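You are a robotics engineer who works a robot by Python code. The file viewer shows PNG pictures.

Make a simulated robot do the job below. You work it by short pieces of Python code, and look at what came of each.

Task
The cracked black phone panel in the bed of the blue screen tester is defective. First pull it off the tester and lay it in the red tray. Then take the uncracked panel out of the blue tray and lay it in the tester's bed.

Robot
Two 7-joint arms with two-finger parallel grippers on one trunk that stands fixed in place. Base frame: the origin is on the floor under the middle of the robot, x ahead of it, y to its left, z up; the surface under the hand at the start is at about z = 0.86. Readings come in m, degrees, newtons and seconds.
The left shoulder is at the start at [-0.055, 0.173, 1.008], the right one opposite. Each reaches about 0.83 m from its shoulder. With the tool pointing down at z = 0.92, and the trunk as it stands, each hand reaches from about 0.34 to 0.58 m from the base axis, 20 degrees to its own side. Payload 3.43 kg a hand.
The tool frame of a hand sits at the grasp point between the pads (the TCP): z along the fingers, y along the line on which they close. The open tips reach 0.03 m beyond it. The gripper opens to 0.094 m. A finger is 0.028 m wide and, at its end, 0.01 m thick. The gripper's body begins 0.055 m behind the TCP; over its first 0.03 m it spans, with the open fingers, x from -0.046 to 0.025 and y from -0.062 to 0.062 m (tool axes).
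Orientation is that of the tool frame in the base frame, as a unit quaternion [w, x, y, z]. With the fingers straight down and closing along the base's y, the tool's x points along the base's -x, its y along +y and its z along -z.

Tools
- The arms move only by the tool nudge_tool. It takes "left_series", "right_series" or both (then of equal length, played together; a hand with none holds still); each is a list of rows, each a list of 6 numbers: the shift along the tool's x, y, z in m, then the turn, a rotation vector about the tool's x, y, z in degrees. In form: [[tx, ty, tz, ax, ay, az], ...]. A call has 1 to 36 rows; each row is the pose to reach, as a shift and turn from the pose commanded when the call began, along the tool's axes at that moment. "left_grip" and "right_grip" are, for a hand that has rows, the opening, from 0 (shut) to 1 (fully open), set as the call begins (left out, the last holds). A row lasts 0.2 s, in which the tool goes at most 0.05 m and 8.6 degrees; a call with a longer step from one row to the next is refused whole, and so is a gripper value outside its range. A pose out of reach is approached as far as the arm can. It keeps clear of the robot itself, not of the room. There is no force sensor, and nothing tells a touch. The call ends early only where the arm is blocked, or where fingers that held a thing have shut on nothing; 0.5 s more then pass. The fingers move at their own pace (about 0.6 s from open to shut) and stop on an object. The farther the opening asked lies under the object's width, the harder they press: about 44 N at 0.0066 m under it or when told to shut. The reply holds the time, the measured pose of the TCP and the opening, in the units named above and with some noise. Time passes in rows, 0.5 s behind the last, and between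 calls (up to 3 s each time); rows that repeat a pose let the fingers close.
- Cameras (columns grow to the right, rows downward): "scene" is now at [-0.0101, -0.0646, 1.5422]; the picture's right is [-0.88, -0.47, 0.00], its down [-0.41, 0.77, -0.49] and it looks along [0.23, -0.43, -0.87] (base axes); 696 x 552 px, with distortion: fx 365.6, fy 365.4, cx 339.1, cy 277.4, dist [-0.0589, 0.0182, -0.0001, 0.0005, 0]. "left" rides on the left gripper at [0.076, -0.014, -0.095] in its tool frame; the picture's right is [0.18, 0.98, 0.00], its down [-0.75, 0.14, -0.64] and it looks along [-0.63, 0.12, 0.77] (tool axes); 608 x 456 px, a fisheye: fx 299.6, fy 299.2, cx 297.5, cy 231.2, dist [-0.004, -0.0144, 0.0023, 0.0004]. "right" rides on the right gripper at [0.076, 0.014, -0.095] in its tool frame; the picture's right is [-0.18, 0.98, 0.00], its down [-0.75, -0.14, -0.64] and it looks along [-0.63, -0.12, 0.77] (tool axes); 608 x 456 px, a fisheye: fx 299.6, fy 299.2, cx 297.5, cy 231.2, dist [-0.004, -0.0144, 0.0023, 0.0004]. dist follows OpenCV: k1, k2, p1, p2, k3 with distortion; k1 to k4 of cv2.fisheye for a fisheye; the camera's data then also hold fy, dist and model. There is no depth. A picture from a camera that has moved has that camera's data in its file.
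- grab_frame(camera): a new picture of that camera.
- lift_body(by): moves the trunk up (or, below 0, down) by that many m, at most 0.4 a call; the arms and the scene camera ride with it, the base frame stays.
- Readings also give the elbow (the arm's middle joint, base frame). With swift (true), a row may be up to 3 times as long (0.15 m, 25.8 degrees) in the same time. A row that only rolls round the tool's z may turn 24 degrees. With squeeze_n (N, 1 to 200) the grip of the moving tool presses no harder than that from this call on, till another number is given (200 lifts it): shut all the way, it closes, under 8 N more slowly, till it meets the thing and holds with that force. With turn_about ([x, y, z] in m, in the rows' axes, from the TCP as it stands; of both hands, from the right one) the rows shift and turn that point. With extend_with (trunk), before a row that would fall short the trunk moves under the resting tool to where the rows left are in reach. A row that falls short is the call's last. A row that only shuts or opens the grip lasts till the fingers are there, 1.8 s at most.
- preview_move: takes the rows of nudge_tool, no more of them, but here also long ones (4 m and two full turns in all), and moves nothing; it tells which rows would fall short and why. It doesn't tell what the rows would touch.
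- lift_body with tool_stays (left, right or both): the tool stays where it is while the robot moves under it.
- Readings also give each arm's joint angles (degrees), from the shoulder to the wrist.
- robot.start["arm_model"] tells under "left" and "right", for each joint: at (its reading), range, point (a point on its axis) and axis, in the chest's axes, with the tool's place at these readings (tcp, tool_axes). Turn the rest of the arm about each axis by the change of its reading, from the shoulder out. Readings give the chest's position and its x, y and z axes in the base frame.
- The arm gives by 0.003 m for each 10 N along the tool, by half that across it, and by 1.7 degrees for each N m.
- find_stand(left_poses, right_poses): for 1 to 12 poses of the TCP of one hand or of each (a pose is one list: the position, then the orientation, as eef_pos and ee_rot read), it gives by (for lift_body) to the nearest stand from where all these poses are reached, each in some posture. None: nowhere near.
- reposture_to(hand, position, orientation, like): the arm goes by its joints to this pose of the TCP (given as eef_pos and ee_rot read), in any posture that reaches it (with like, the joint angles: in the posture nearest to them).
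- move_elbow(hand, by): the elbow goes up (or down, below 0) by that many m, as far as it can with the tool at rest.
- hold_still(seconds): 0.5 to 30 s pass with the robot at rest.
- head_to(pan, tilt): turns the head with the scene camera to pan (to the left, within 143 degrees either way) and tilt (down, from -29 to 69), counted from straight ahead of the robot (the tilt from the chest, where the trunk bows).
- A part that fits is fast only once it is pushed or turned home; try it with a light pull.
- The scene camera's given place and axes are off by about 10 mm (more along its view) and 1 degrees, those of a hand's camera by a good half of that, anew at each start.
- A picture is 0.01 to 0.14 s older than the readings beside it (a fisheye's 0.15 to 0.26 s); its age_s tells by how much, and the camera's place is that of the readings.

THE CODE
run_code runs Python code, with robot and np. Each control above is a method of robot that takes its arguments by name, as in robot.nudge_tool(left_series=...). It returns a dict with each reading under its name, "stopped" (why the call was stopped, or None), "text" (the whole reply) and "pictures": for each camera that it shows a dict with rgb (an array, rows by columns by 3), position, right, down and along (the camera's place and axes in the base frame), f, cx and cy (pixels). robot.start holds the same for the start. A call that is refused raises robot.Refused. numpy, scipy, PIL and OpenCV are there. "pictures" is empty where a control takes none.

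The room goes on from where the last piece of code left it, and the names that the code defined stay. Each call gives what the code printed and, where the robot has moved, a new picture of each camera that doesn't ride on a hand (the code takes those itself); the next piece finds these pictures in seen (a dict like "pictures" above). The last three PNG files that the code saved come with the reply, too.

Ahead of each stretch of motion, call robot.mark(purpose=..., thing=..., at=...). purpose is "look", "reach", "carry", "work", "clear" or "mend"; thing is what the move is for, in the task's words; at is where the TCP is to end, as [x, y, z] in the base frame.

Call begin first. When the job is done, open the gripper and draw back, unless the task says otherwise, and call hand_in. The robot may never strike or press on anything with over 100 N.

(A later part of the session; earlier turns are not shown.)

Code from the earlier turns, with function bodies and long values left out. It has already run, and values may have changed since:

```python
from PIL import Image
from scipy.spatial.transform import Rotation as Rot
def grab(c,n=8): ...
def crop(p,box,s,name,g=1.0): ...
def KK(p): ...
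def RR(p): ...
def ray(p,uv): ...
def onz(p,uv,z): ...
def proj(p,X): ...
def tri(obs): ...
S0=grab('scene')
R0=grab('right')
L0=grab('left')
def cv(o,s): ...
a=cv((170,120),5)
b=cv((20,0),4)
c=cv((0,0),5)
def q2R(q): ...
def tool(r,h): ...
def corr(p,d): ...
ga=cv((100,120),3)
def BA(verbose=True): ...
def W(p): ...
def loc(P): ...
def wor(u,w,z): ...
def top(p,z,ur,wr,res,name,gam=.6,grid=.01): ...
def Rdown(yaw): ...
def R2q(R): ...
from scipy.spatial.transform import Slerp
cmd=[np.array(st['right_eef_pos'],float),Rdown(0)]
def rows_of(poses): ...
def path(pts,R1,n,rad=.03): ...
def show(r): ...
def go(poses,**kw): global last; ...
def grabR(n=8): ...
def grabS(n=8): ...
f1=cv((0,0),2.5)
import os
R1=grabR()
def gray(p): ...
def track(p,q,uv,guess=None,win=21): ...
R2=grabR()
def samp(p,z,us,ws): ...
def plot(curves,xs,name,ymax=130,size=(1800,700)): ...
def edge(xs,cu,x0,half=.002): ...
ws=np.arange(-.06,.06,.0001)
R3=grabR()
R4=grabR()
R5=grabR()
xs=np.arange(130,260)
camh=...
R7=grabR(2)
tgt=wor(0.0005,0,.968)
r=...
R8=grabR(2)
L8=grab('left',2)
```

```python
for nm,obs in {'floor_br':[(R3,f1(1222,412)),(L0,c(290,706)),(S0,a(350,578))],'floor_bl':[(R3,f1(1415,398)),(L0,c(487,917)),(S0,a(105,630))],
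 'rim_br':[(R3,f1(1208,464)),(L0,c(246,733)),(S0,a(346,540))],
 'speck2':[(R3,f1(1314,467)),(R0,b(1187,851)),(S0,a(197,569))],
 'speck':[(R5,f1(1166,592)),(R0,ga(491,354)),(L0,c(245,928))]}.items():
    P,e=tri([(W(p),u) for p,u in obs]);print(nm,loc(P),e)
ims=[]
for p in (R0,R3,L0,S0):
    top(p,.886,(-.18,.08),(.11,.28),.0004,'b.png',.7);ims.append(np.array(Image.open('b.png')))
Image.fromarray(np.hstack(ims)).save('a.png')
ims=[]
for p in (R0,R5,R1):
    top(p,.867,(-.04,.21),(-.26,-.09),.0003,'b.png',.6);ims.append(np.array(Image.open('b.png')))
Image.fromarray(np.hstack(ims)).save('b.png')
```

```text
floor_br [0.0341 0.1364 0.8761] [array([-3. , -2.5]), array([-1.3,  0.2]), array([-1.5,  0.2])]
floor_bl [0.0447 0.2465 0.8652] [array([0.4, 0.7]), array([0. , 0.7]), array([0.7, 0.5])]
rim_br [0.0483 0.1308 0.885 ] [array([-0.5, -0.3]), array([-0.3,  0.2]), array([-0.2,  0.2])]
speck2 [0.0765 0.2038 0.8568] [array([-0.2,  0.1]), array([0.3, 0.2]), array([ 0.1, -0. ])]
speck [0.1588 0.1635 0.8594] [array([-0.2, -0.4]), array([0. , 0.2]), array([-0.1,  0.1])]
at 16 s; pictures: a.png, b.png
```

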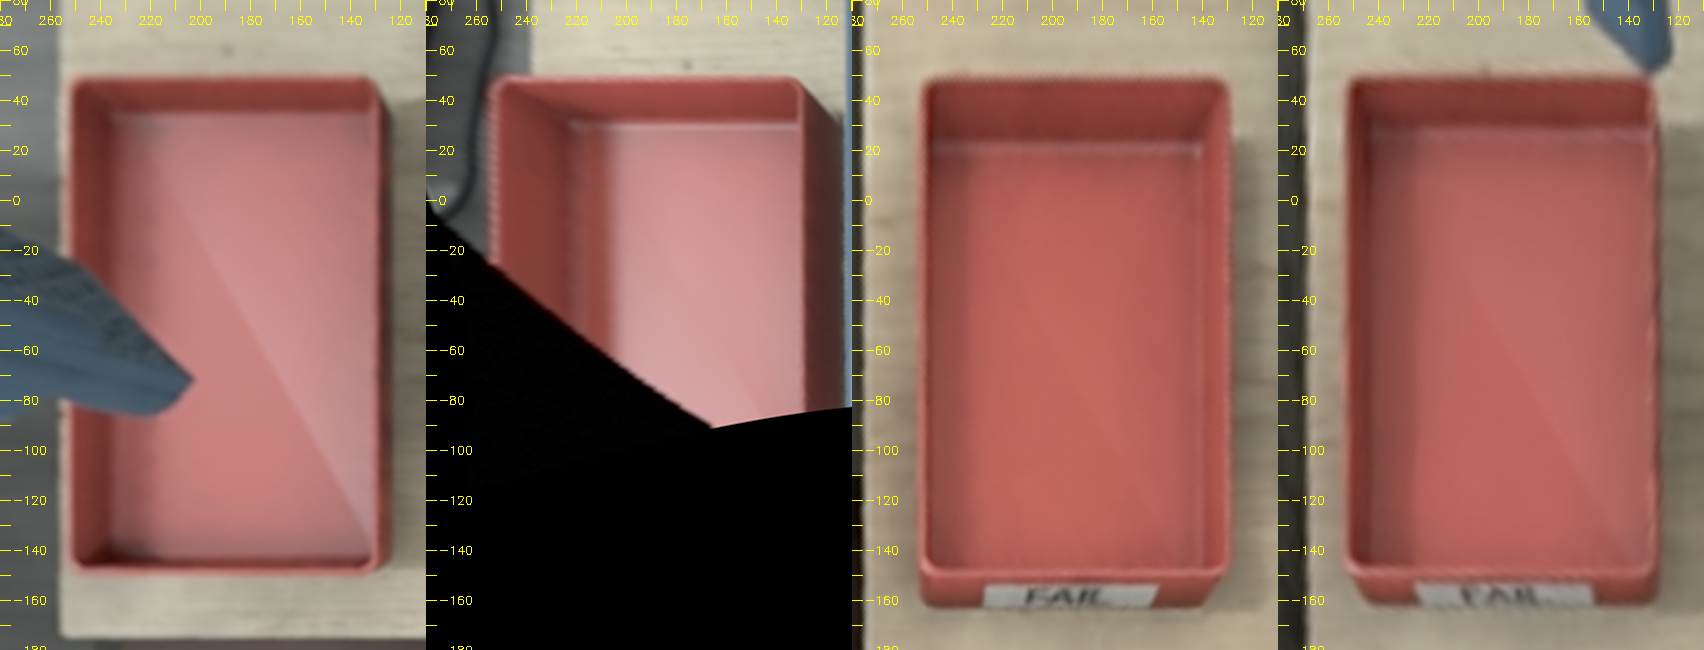

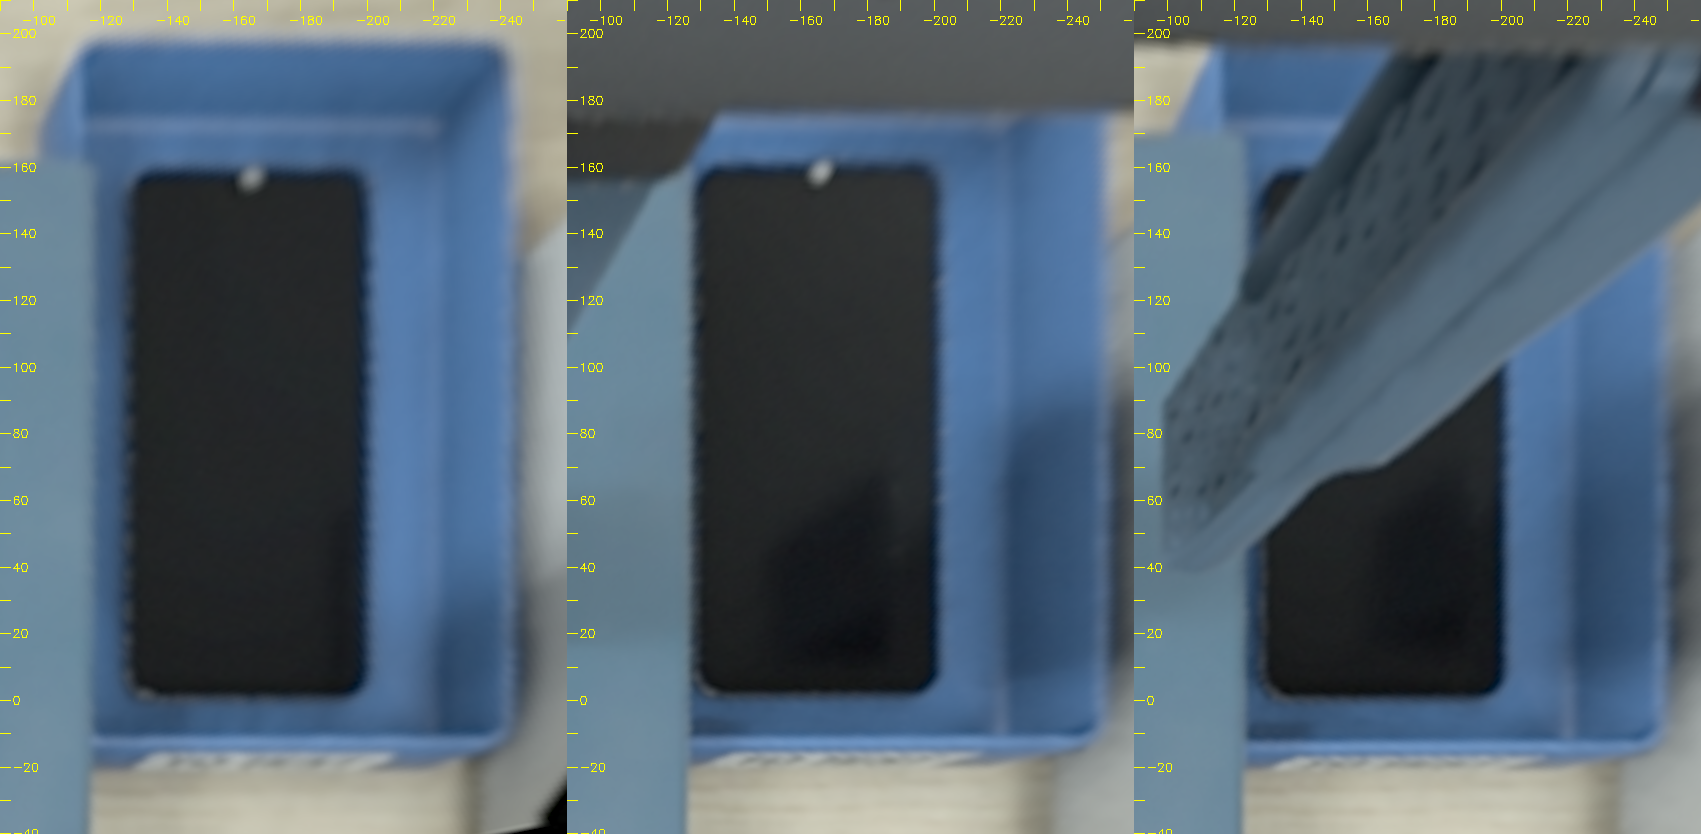

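```python
tgt=wor(-.050,.190,.894)
robot.mark(purpose='carry',thing='cracked black phone panel',at=list(tgt))
def path2(pts,R1,n,rad=.03,slow=.012,m=4):
    # flowing path whose last `slow` metres are taken gently
    full=path(pts,R1,400,rad);P=np.array([cmd[0]]+[p for p,_ in full]);s=np.r_[0,np.cumsum(np.linalg.norm(np.diff(P,axis=0),axis=1))];L=s[-1]
    v=np.sin(np.pi*(np.arange(n)+.5)/n)**1.3;tail=np.linspace(1,.3,m);tail*=slow/tail.sum()
    base=np.linspace(0,1,n)*tail[0];v=v*(L-slow-base.sum())/v.sum()+base;d=np.cumsum(np.r_[v,tail])
    sl=Slerp([0,1],Rot.from_matrix([cmd[1],R1]))
    return [(np.array([np.interp(k,s,P[:,j]) for j in range(3)]),sl(min(1,k/(.8*L))).as_matrix()) for k in d]
ps=path2([wor(.0005,0,.985),wor(-.05,.19,.975),tgt],Rdown(-45),16,rad=.04,slow=.01)
print(np.array([loc(p) for p,_ in ps]).round(3))
pv=robot.preview_move(right_series=rows_of(ps))['text'];print(pv)
if 'every row' in pv:
    r=go(ps)
R9=grabR(3);print(loc(R9['tool'][0]));crop(R9,(0,0,608,456),2,'a.png',.6)
L9=grab('left',3);crop(L9,(0,0,220,220),5,'b.png',.6)
S9=grabS(3);crop(S9,(170,160,370,340),6,'c.png',.6)
```

```text
[[ 0.001 -0.     0.969]
 [ 0.001 -0.     0.974]
 [-0.001  0.005  0.981]
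 [-0.005  0.019  0.983]
 [-0.009  0.038  0.983]
 [-0.015  0.059  0.982]
 [-0.022  0.084  0.981]
 [-0.029  0.109  0.979]
 [-0.035  0.135  0.978]
 [-0.042  0.16   0.976]
 [-0.047  0.18   0.966]
 [-0.05   0.189  0.947]
 [-0.05   0.19   0.93 ]
 [-0.05   0.19   0.918]
 [-0.05   0.19   0.909]
 [-0.05   0.19   0.904]
 [-0.05   0.19   0.9  ]
 [-0.05   0.19   0.897]
 [-0.05   0.19   0.895]
 [-0.05   0.19   0.894]]
every row is in reach
stopped None loc [-0.0499  0.191   0.8962] cmd [-0.05   0.19   0.894] rot err [-0.03 -0.36 -0.08] grip 0.0731 q [3.2, 22.1, -8.5, 93.3, -18.6, 53.9, 42.3] elbow [0.1335, -0.284, 1.2483] chest [-0.0844, 0.001, 1.0128]
[-0.049   0.1902  0.8975]
at 21 s; pictures: scene, a.png, b.png, c.png
```

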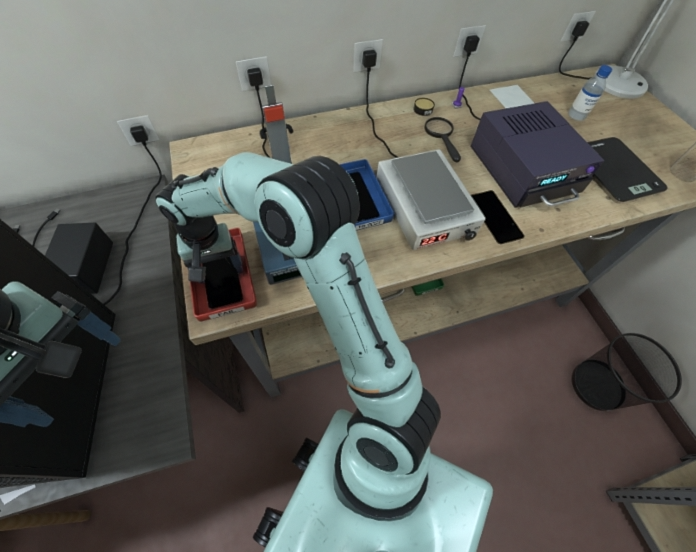

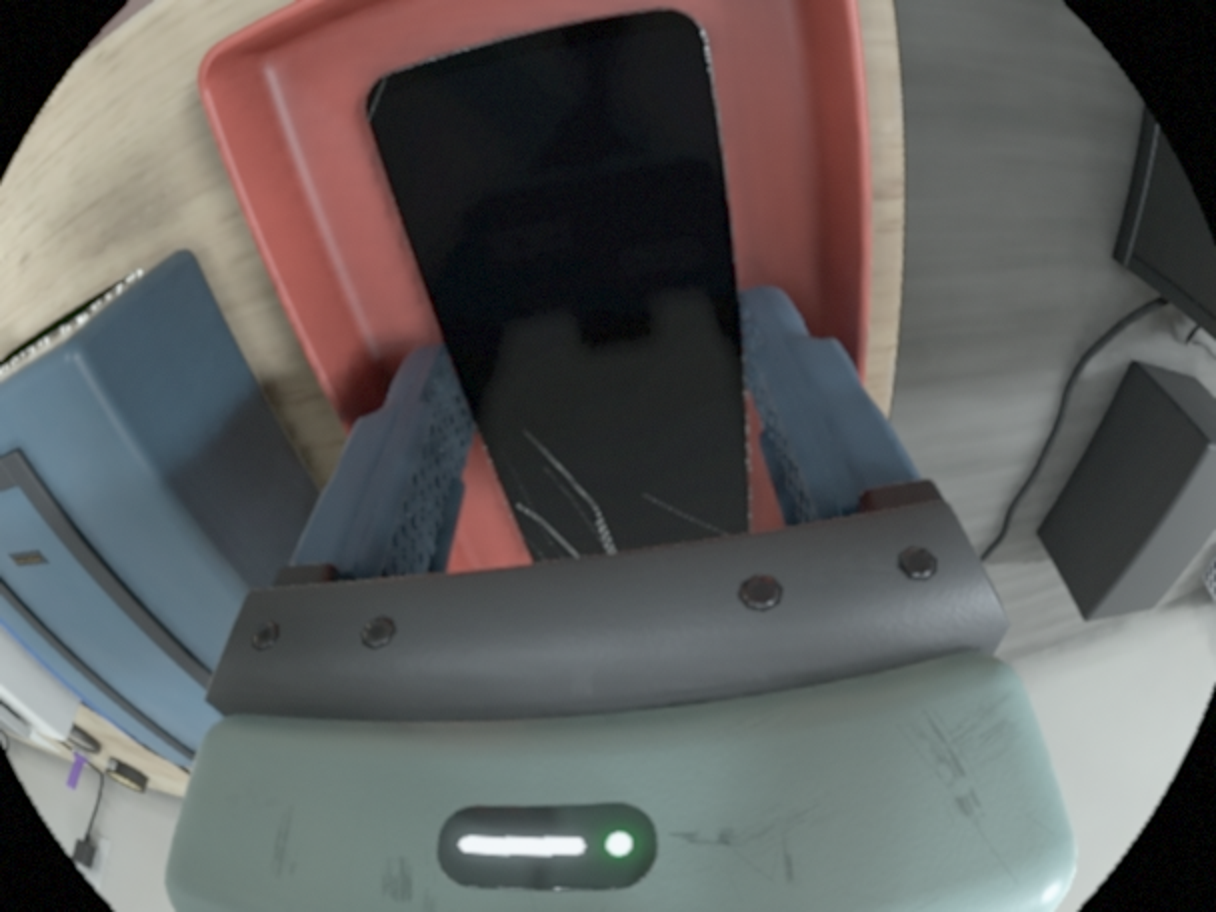

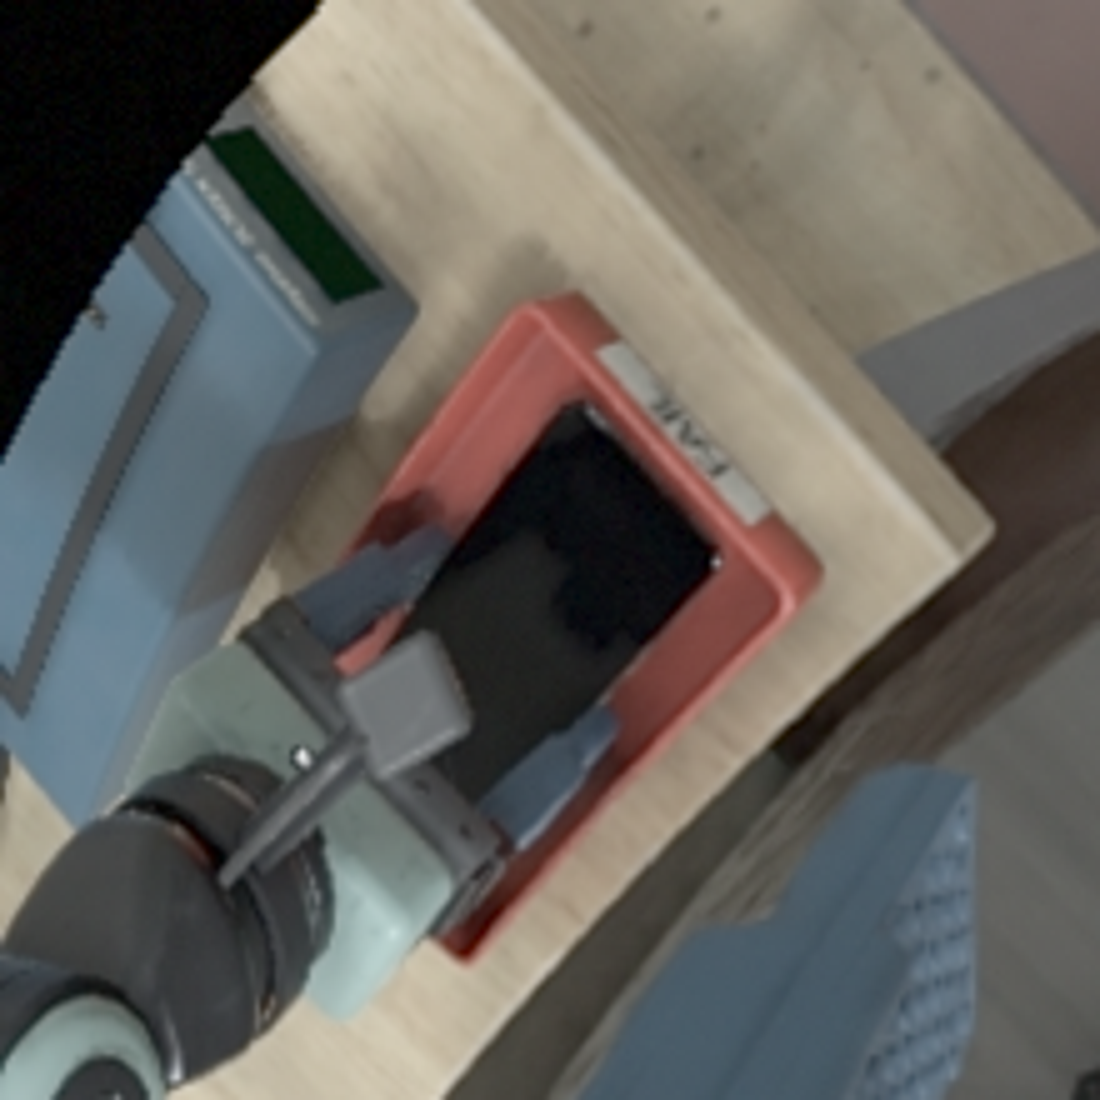

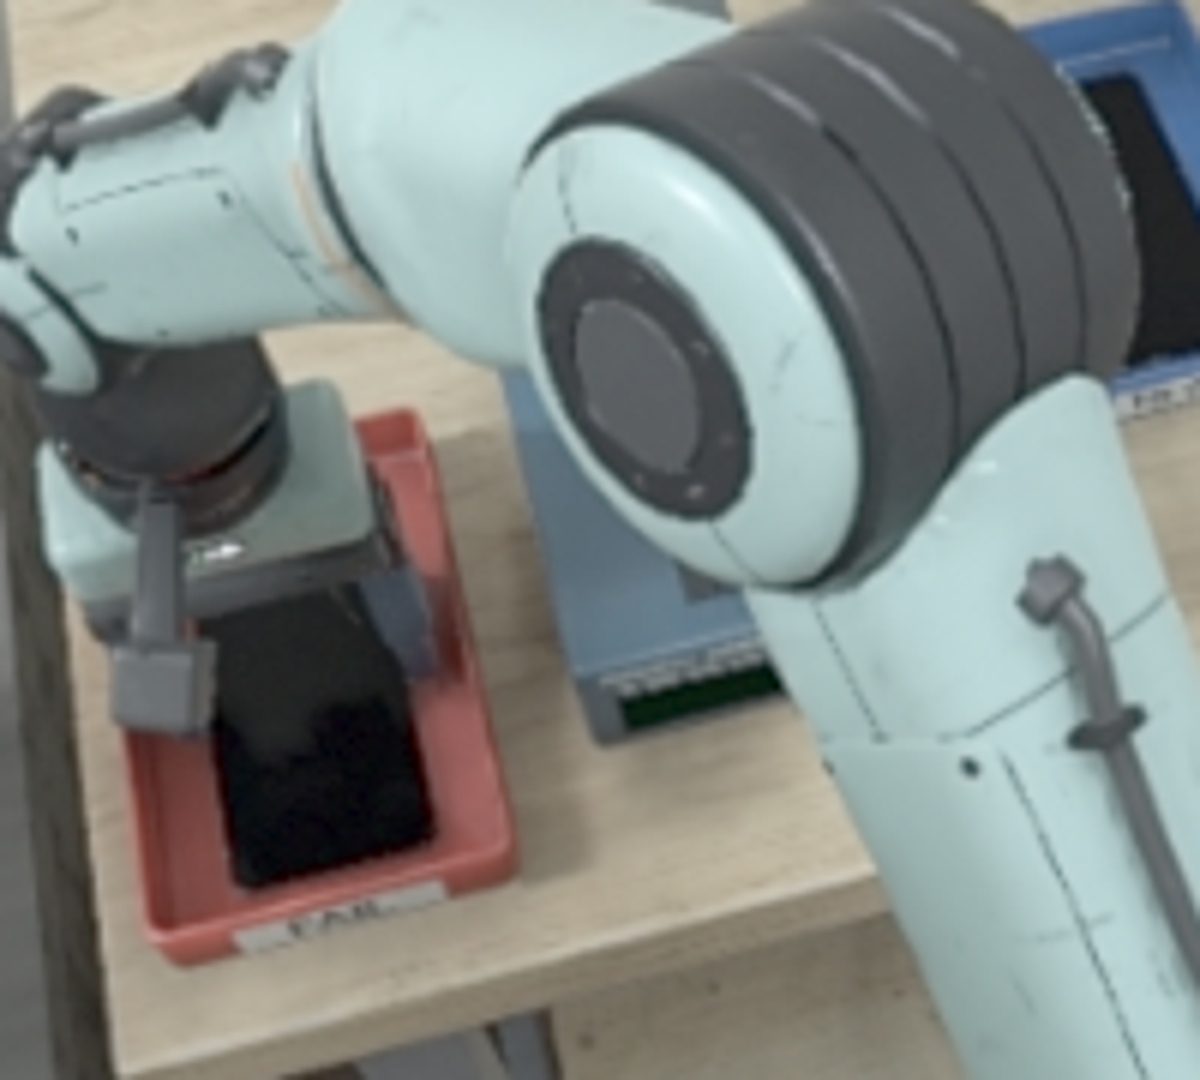

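```python
robot.mark(purpose='clear',thing='cracked black phone panel',at=list(wor(-.05,.19,.896)))
r=go([(cmd[0].copy(),cmd[1].copy())],right_grip=.88)
tgt=wor(.0795,-.164,.925)
ps=path([wor(-.05,.19,.995),wor(-.005,-.05,1.0),wor(.0795,-.164,.995),tgt],Rdown(-45),20,rad=.05)
print(np.array([loc(p) for p,_ in ps]).round(3))
pv=robot.preview_move(right_series=rows_of(ps))['text'];print(pv)
if 'every row' in pv and r['right_grip_width']>.08:
    robot.mark(purpose='reach',thing='uncracked panel',at=list(wor(.0795,-.164,.896)))
    r=go(ps)
    r=robot.hold_still(seconds=.5);show(r)
R10=grabR();print(loc(R10['tool'][0]));crop(R10,(0,0,608,456),2,'a.png',.6)
top(R10,.869,(-.04,.21),(-.26,-.07),.00025,'b.png',.6)
S10=grabS(3);crop(S10,(170,120,420,340),5,'c.png',.6)
```

```text
stopped None loc [-0.0503  0.1893  0.8943] cmd [-0.05   0.19   0.894] rot err [ 0.    0.   -0.08] grip 0.083 q [3.6, 22.5, -8.4, 93.0, -18.2, 54.0, 41.8] elbow [0.134, -0.2863, 1.2462] chest [-0.0843, 0.0009, 1.0127]
[[-0.05   0.19   0.897]
 [-0.05   0.19   0.907]
 [-0.05   0.19   0.922]
 [-0.05   0.19   0.944]
 [-0.049  0.186  0.97 ]
 [-0.045  0.165  0.991]
 [-0.039  0.131  0.996]
 [-0.032  0.094  0.997]
 [-0.025  0.055  0.998]
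 [-0.017  0.015  0.999]
 [-0.008 -0.025  0.999]
 [ 0.007 -0.062  0.999]
 [ 0.027 -0.094  0.998]
 [ 0.048 -0.122  0.997]
 [ 0.066 -0.146  0.992]
 [ 0.078 -0.162  0.974]
 [ 0.08  -0.164  0.953]
 [ 0.08  -0.164  0.938]
 [ 0.08  -0.164  0.928]
 [ 0.08  -0.164  0.925]]
every row is in reach
stopped None loc [ 0.0808 -0.1653  0.926 ] cmd [ 0.0795 -0.164   0.925 ] rot err [-0.21  0.09 -0.08] grip 0.083 q [42.9, 29.2, -22.4, 59.7, 8.7, 71.6, -18.4] elbow [0.1008, -0.3938, 1.1891] chest [-0.0842, 0.0008, 1.0127]
stopped None loc [ 0.0807 -0.1653  0.9259] cmd [ 0.0795 -0.164   0.925 ] rot err [-0.21  0.09 -0.08] grip 0.083 q [42.9, 29.2, -22.4, 59.7, 8.7, 71.6, -18.4] elbow [0.1008, -0.3938, 1.1891] chest [-0.0842, 0.0008, 1.0127]
[ 0.0806 -0.1633  0.925 ]
at 26 s; pictures: scene, a.png, b.png, c.png
```

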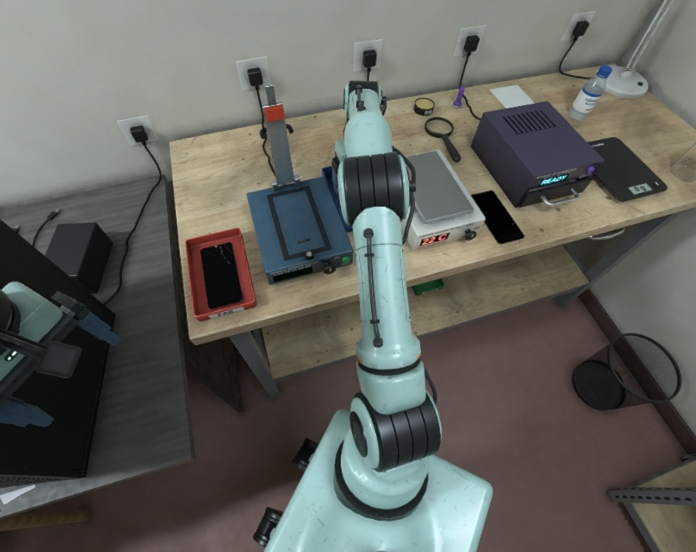

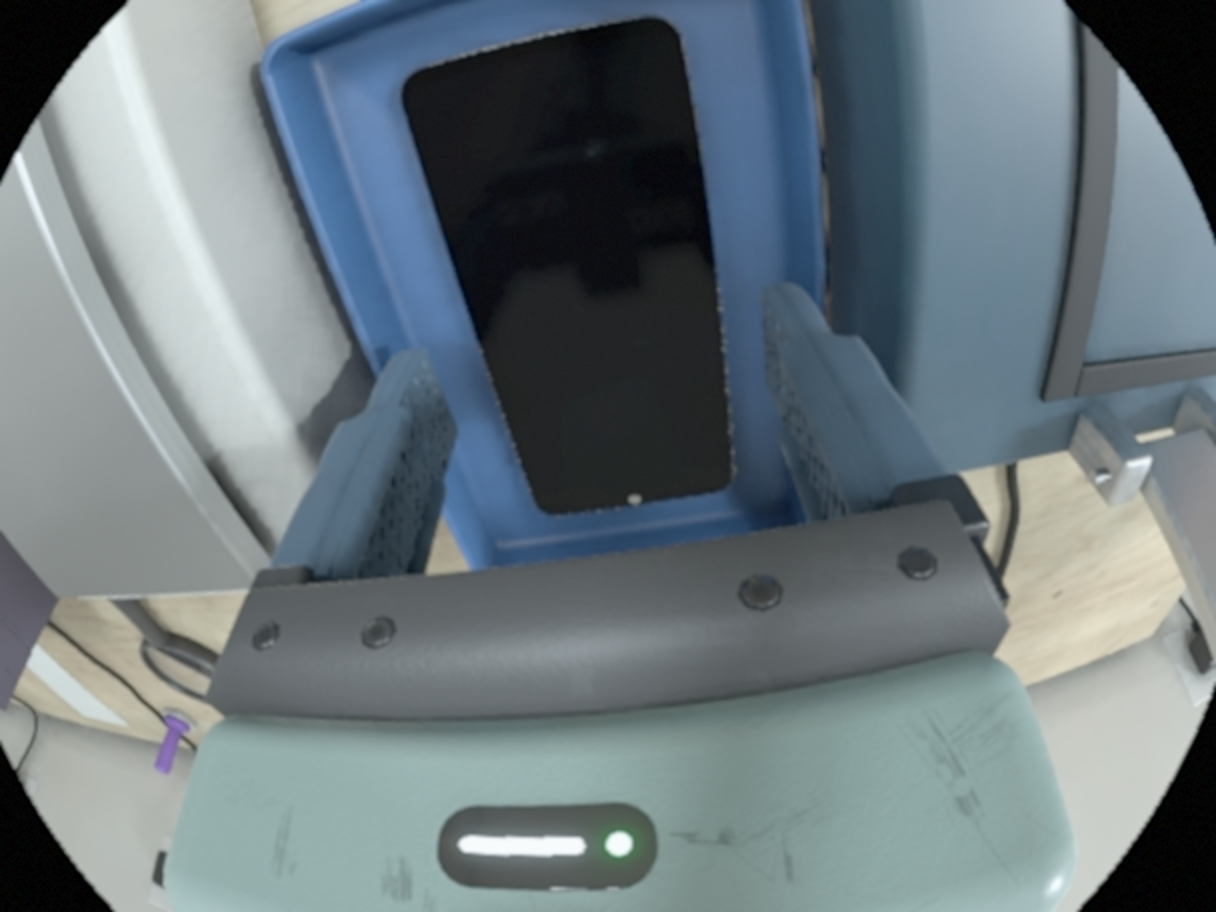

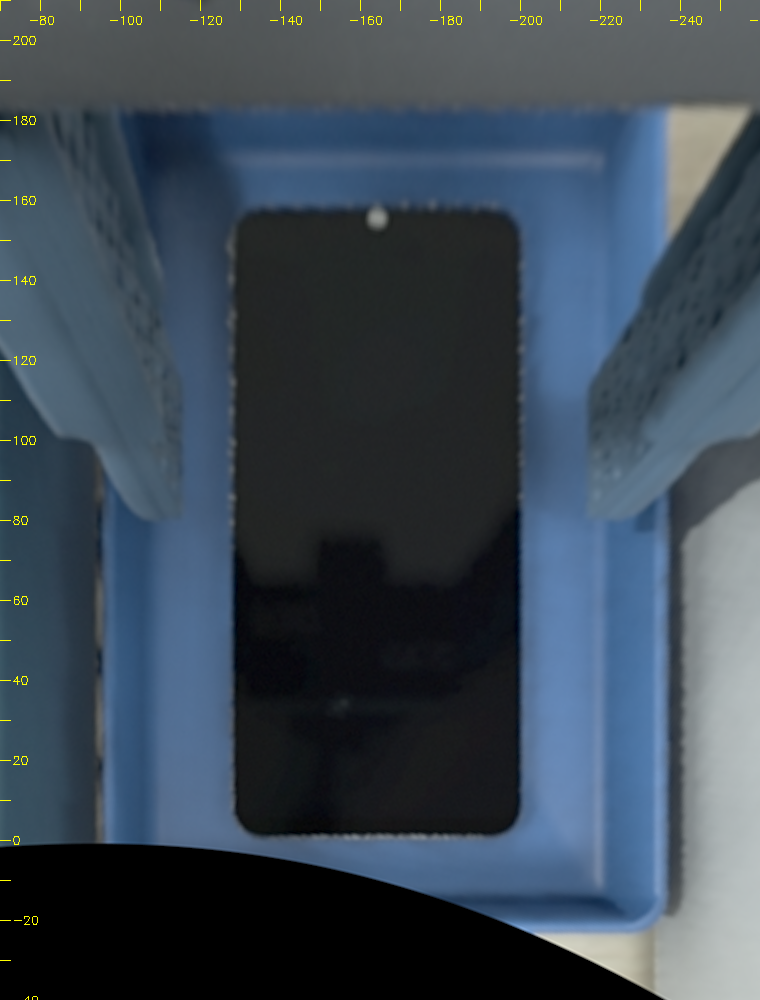

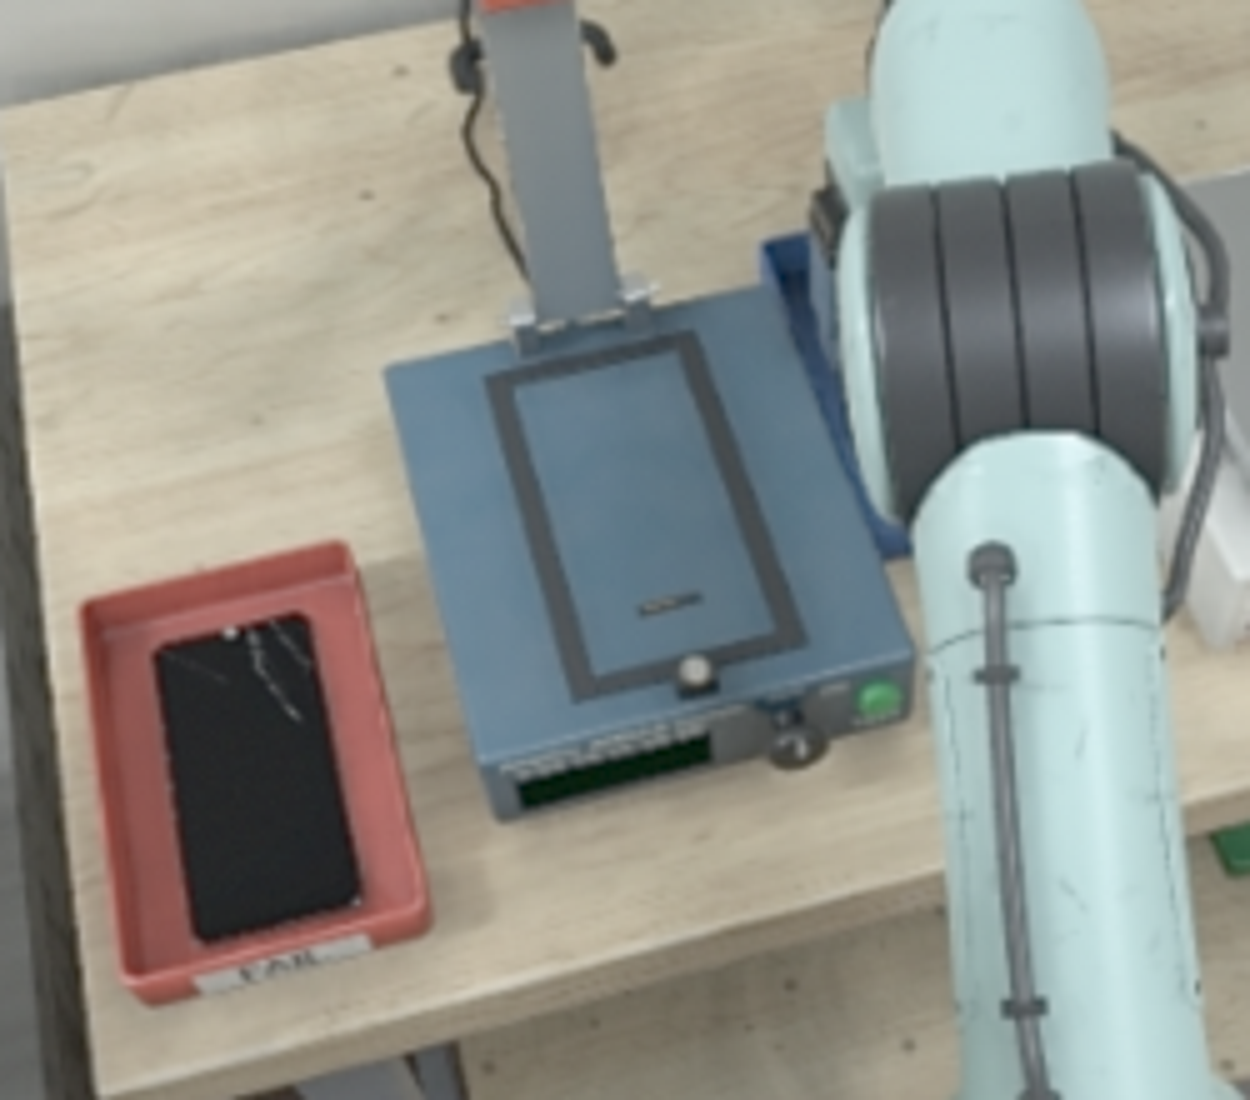

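```python
tgt=wor(.079,-.1646,.896)
robot.mark(purpose='reach',thing='uncracked panel',at=list(tgt))
r=go(path([tgt],Rdown(-45),6))
if abs(r['right_eef_pos'][2]-.896)<.002:
    r=go([(cmd[0].copy(),cmd[1].copy())],right_grip=.735)
    R11=grabR(3);crop(R11,(0,0,608,456),2,'a.png',.6)
    g3=np.stack([gray(R7),gray(R11),gray(R11)],-1);crop({'rgb':g3},(150,0,450,300),4,'b.png')
```

```text
stopped None loc [ 0.0795 -0.1639  0.8948] cmd [ 0.079  -0.1646  0.896 ] rot err [-0.21  0.09 -0.08] grip 0.083 q [43.2, 30.8, -22.0, 62.5, 9.2, 67.3, -18.8] elbow [0.1015, -0.3928, 1.1855] chest [-0.0842, 0.0008, 1.0127]
stopped None loc [ 0.0795 -0.1638  0.8948] cmd [ 0.079  -0.1646  0.896 ] rot err [-0.21  0.09 -0.08] grip 0.073 q [43.3, 30.8, -22.0, 62.5, 9.2, 67.3, -18.8] elbow [0.1015, -0.3928, 1.1855] chest [-0.0842, 0.0008, 1.0127]
at 28 s; pictures: scene, a.png, b.png
```

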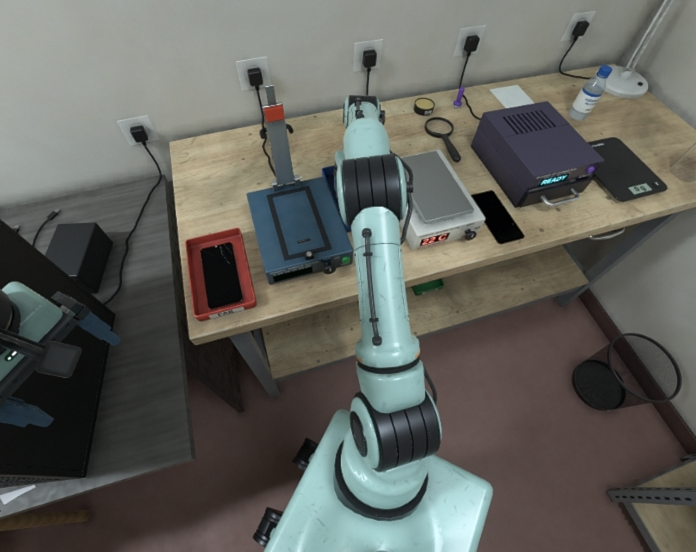

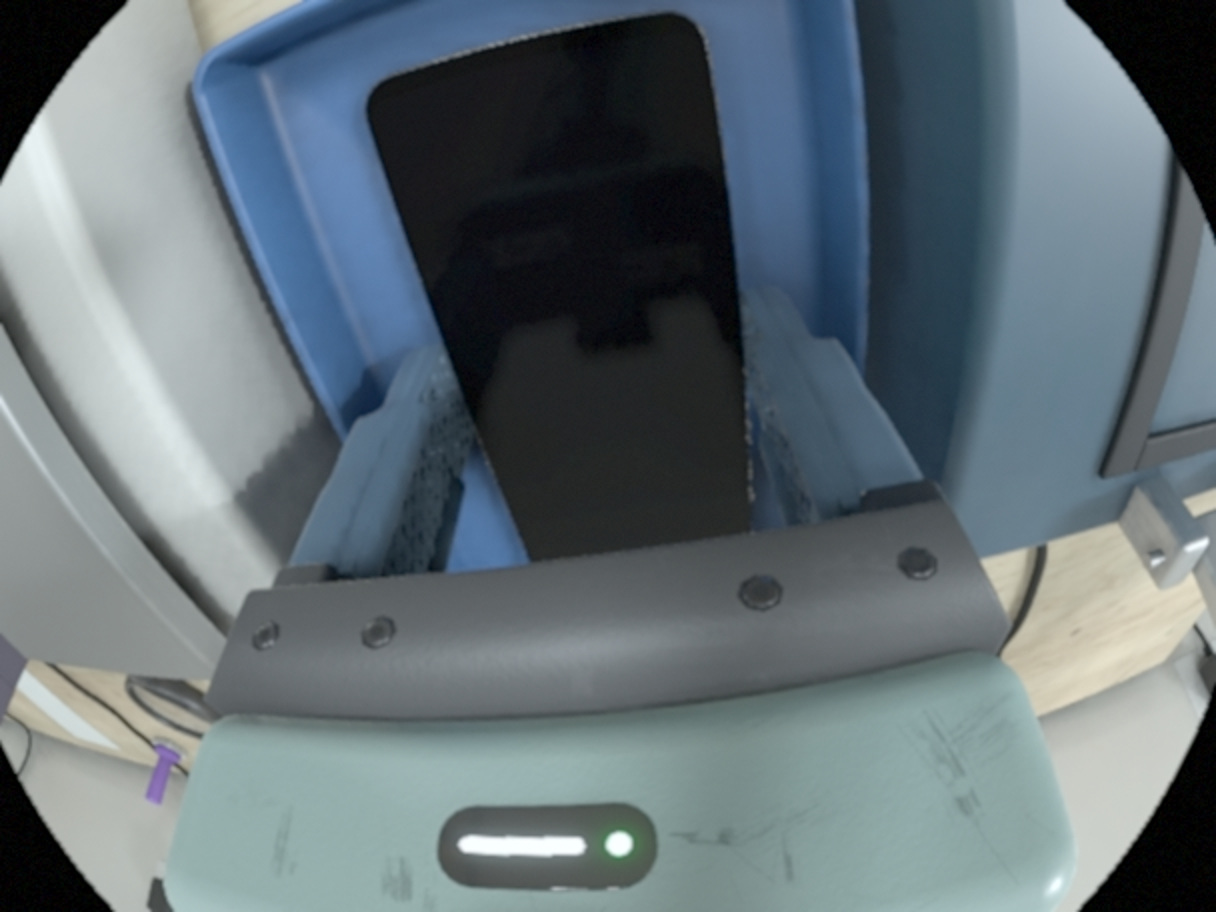

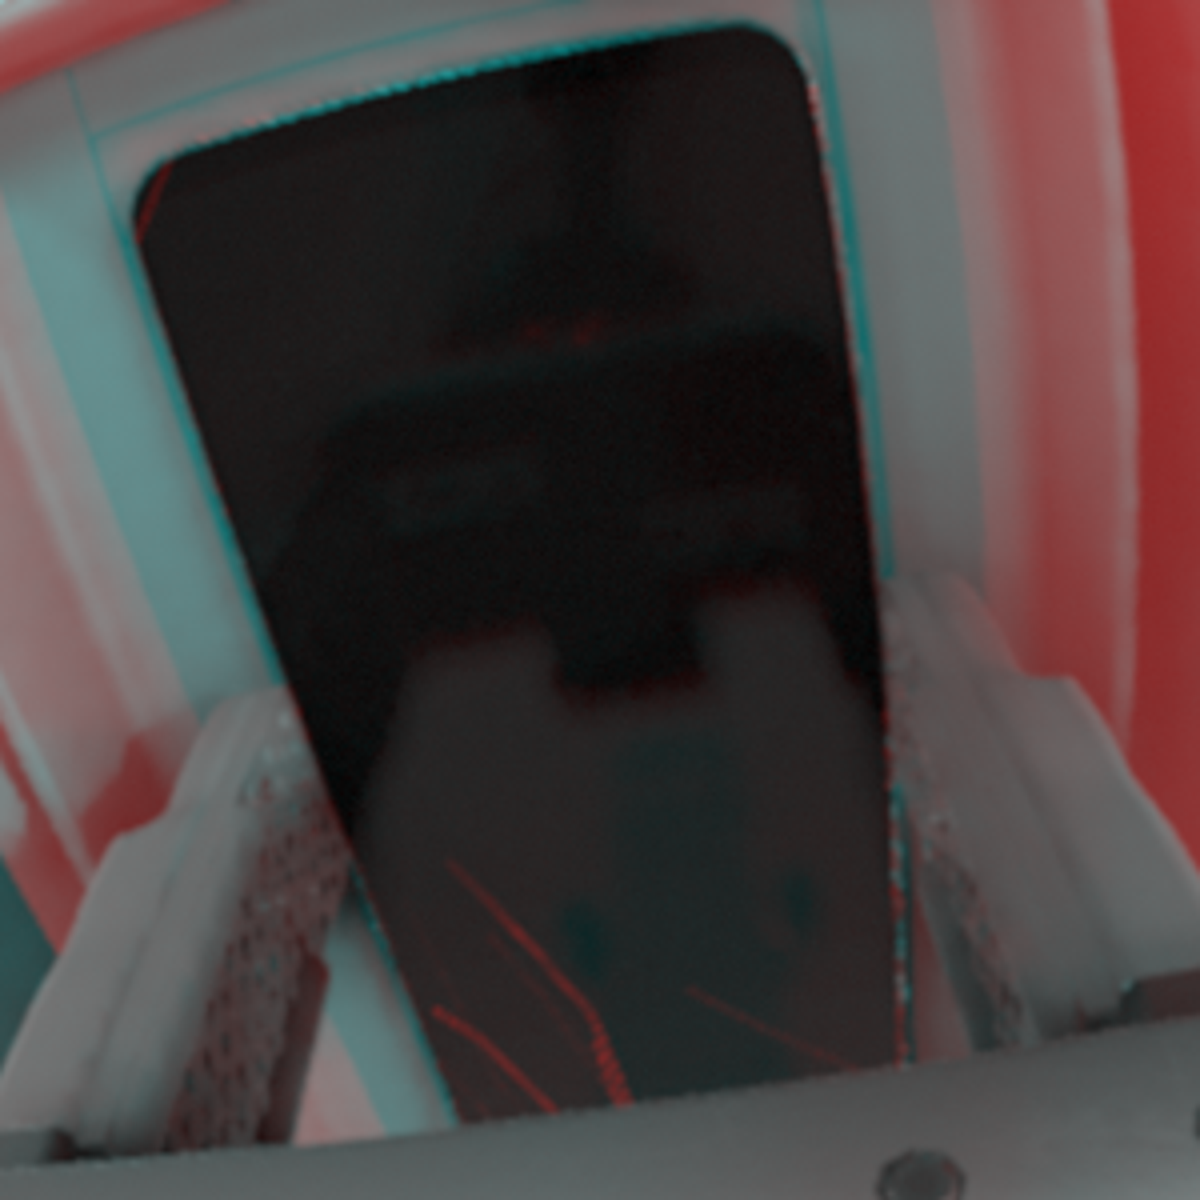

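```python
tgt=wor(0.0,0,.960)
robot.mark(purpose='carry',thing='uncracked panel',at=list(wor(0,0,.952)))
ps=path([wor(.079,-.1646,.982),wor(.005,-.095,.988),wor(0,0,.985),tgt],Rdown(-44.9),18,rad=.04)
print(np.array([loc(p) for p,_ in ps]).round(3))
r=go(ps)
r=robot.hold_still(seconds=.5);show(r)
R12=grabR();print(loc(R12['tool'][0]),camh(R12));crop(R12,(0,0,608,456),2,'a.png',.6)
def align(p,zp):
    c=loc(W(p)['position']);h=camh(p)[0]/1000;zf=c[2]-h;zp=c[2]-zp
    for u0,u1 in [(-.068,-.05),(-.04,-.02),(.062,.072)]:
        cu=samp(p,zf,np.arange(u0,u1,.0005),ws).mean(0);f=np.array([edge(ws,cu[:,1],x,.003) for x in (-.051,.051)])
        cu=samp(p,zp,np.arange(u0,u1,.0005),ws).mean(0)[:,1]
        th=np.median(cu[400:800])+9;i=600
        l=i-np.argmax(cu[i::-1]>th);rr=i+np.argmax(cu[i:]>th)
        print(u0,'frame',f*1000,round(f.mean()*1000,2),'panel',ws[[l,rr]]*1000,round(ws[[l,rr]].mean()*1000,2))
    return zf,zp
print('old');align(R7,.1284);print('new');zf,zp=align(R12,.128)
top(R12,zf,(-.11,.11),(-.06,.06),.0002,'b.png',.5);top(R12,zp,(-.11,.11),(-.06,.06),.0002,'c.png',.5)
Image.fromarray(np.hstack([np.array(Image.open(n)) for n in ['b.png','c.png']])).save('b.png');os.remove('c.png')
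```

```text
[[ 0.079 -0.165  0.898]
 [ 0.079 -0.165  0.905]
 [ 0.079 -0.165  0.915]
 [ 0.079 -0.165  0.929]
 [ 0.079 -0.164  0.946]
 [ 0.075 -0.161  0.966]
 [ 0.063 -0.15   0.98 ]
 [ 0.046 -0.134  0.985]
 [ 0.029 -0.117  0.986]
 [ 0.014 -0.097  0.987]
 [ 0.006 -0.075  0.987]
 [ 0.003 -0.053  0.987]
 [ 0.002 -0.033  0.986]
 [ 0.001 -0.015  0.984]
 [ 0.    -0.003  0.978]
 [ 0.     0.     0.969]
 [ 0.     0.     0.962]
 [ 0.     0.     0.96 ]]
stopped None loc [-0.0001  0.001   0.9593] cmd [0.   0.   0.96] rot err [-0.21  0.09  0.02] grip 0.073 q [18.7, 10.6, -17.7, 89.5, -8.8, 62.4, 10.6] elbow [0.0694, -0.3185, 1.2722] chest [-0.0842, 0.0008, 1.0127]
stopped None loc [-0.0002  0.0009  0.9592] cmd [0.   0.   0.96] rot err [-0.21  0.09  0.02] grip 0.073 q [18.7, 10.6, -17.8, 89.5, -8.8, 62.4, 10.6] elbow [0.0694, -0.3185, 1.2722] chest [-0.0842, 0.0008, 1.0127]
[0.0006 0.001  0.9601] (np.float64(138.42), np.float64(-14.46))
old
-0.068 frame [-50.5673  50.8904] 0.16 panel [-35.4  35.9] 0.25
-0.04 frame [-50.6042  50.8818] 0.14 panel [-35.4  36.1] 0.35
0.062 frame [-50.6929  49.7959] -0.45 panel [-7.2 23.4] 8.1
new
-0.068 frame [-50.3798  51.116 ] 0.37 panel [-34.9  36.4] 0.75
-0.04 frame [-50.4066  51.059 ] 0.33 panel [-35.   36.6] 0.8
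0.062 frame [-50.4788  49.0091] -0.73 panel [-34.7  36.6] 0.95
at 33 s; pictures: scene, a.png, b.png
```

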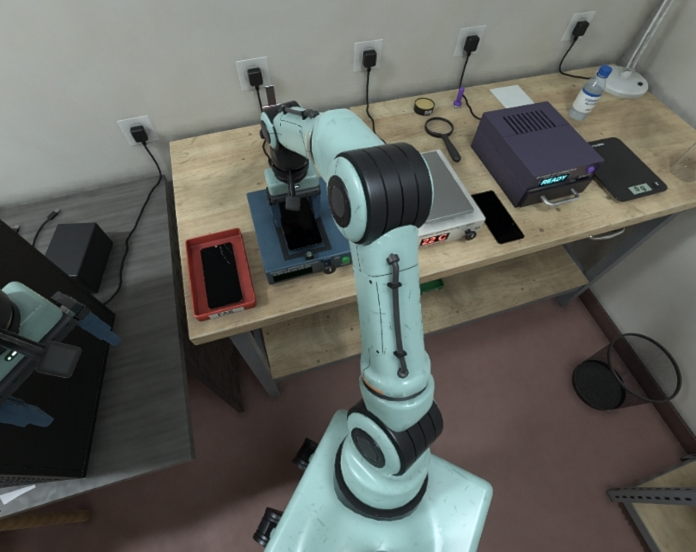

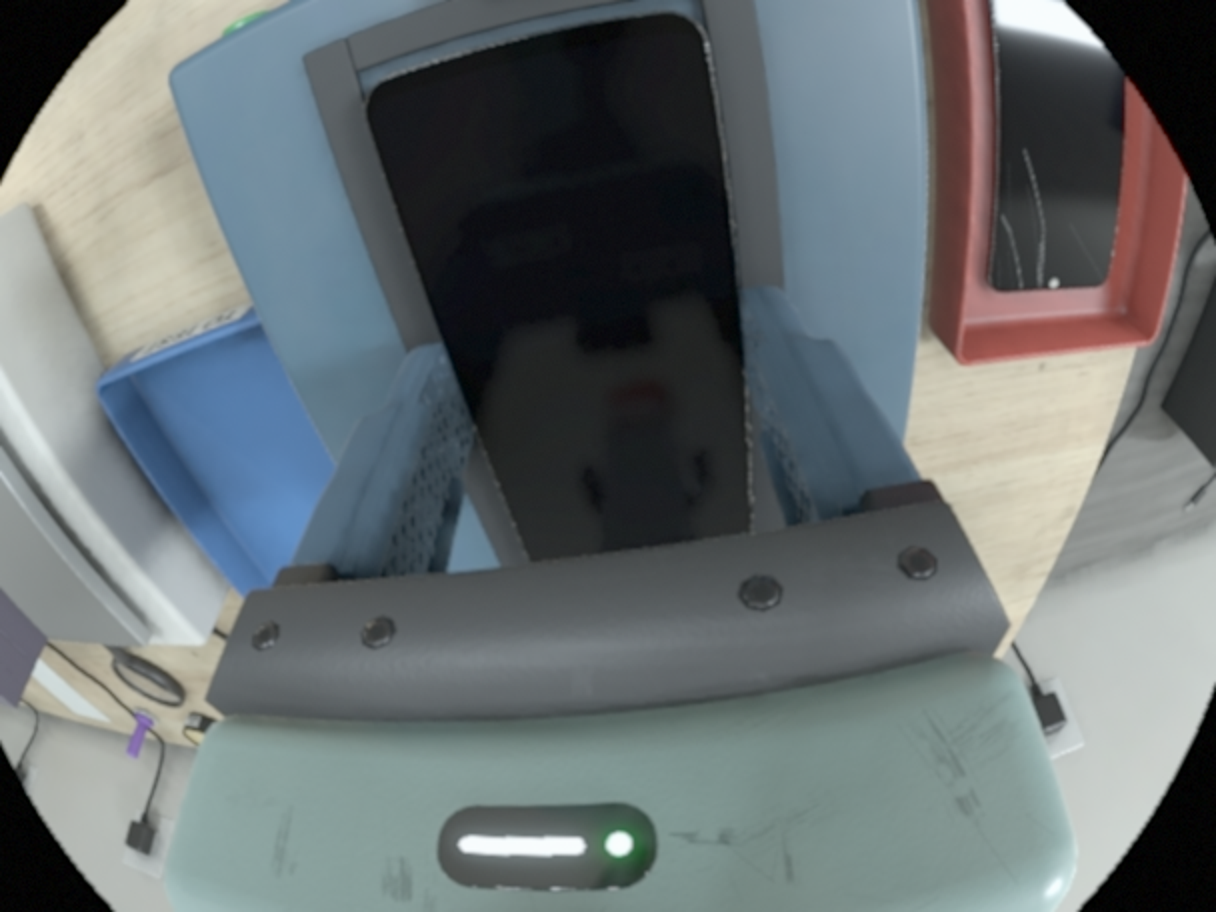

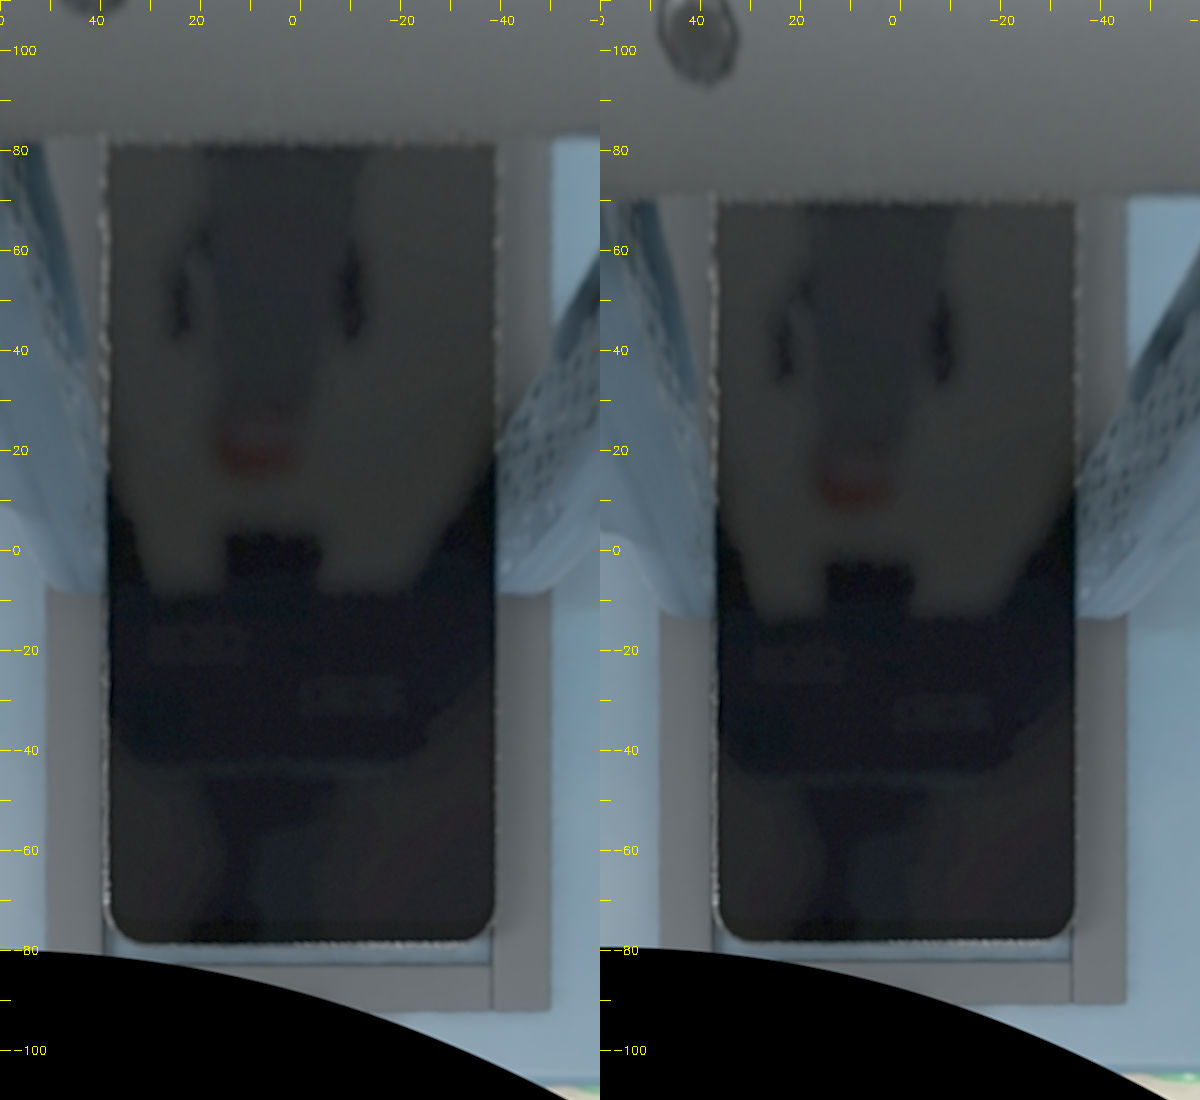

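```python
tgt=wor(0.0,-.0003,.9508)
robot.mark(purpose='carry',thing='uncracked panel',at=list(tgt))
r=go(path([tgt],Rdown(-44.9),5))
R13=grabR(4);print(loc(R13['tool'][0]),camh(R13));crop(R13,(0,0,608,456),2,'a.png',.6)
zf,zp=align(R13,.128)
top(R13,zf,(-.11,.11),(-.06,.06),.0002,'b.png',.5)
```

```text
stopped None loc [0.0011 0.0006 0.953 ] cmd [-0.     -0.0003  0.9508] rot err [0.   0.   0.02] grip 0.0729 q [18.9, 11.1, -17.9, 90.2, -8.9, 61.1, 10.7] elbow [0.069, -0.315, 1.2713] chest [-0.0843, 0.0011, 1.0128]
[-0.0005 -0.0007  0.9529] (np.float64(131.51), np.float64(-14.37))
-0.068 frame [-51.5834  49.8825] -0.85 panel [-38.1  34.6] -1.75
-0.04 frame [-51.643   49.8573] -0.89 panel [-38.   34.9] -1.55
0.062 frame [-51.7674  50.8828] -0.44 panel [-36.8  35. ] -0.9
at 34 s; pictures: scene, a.png, b.png
```

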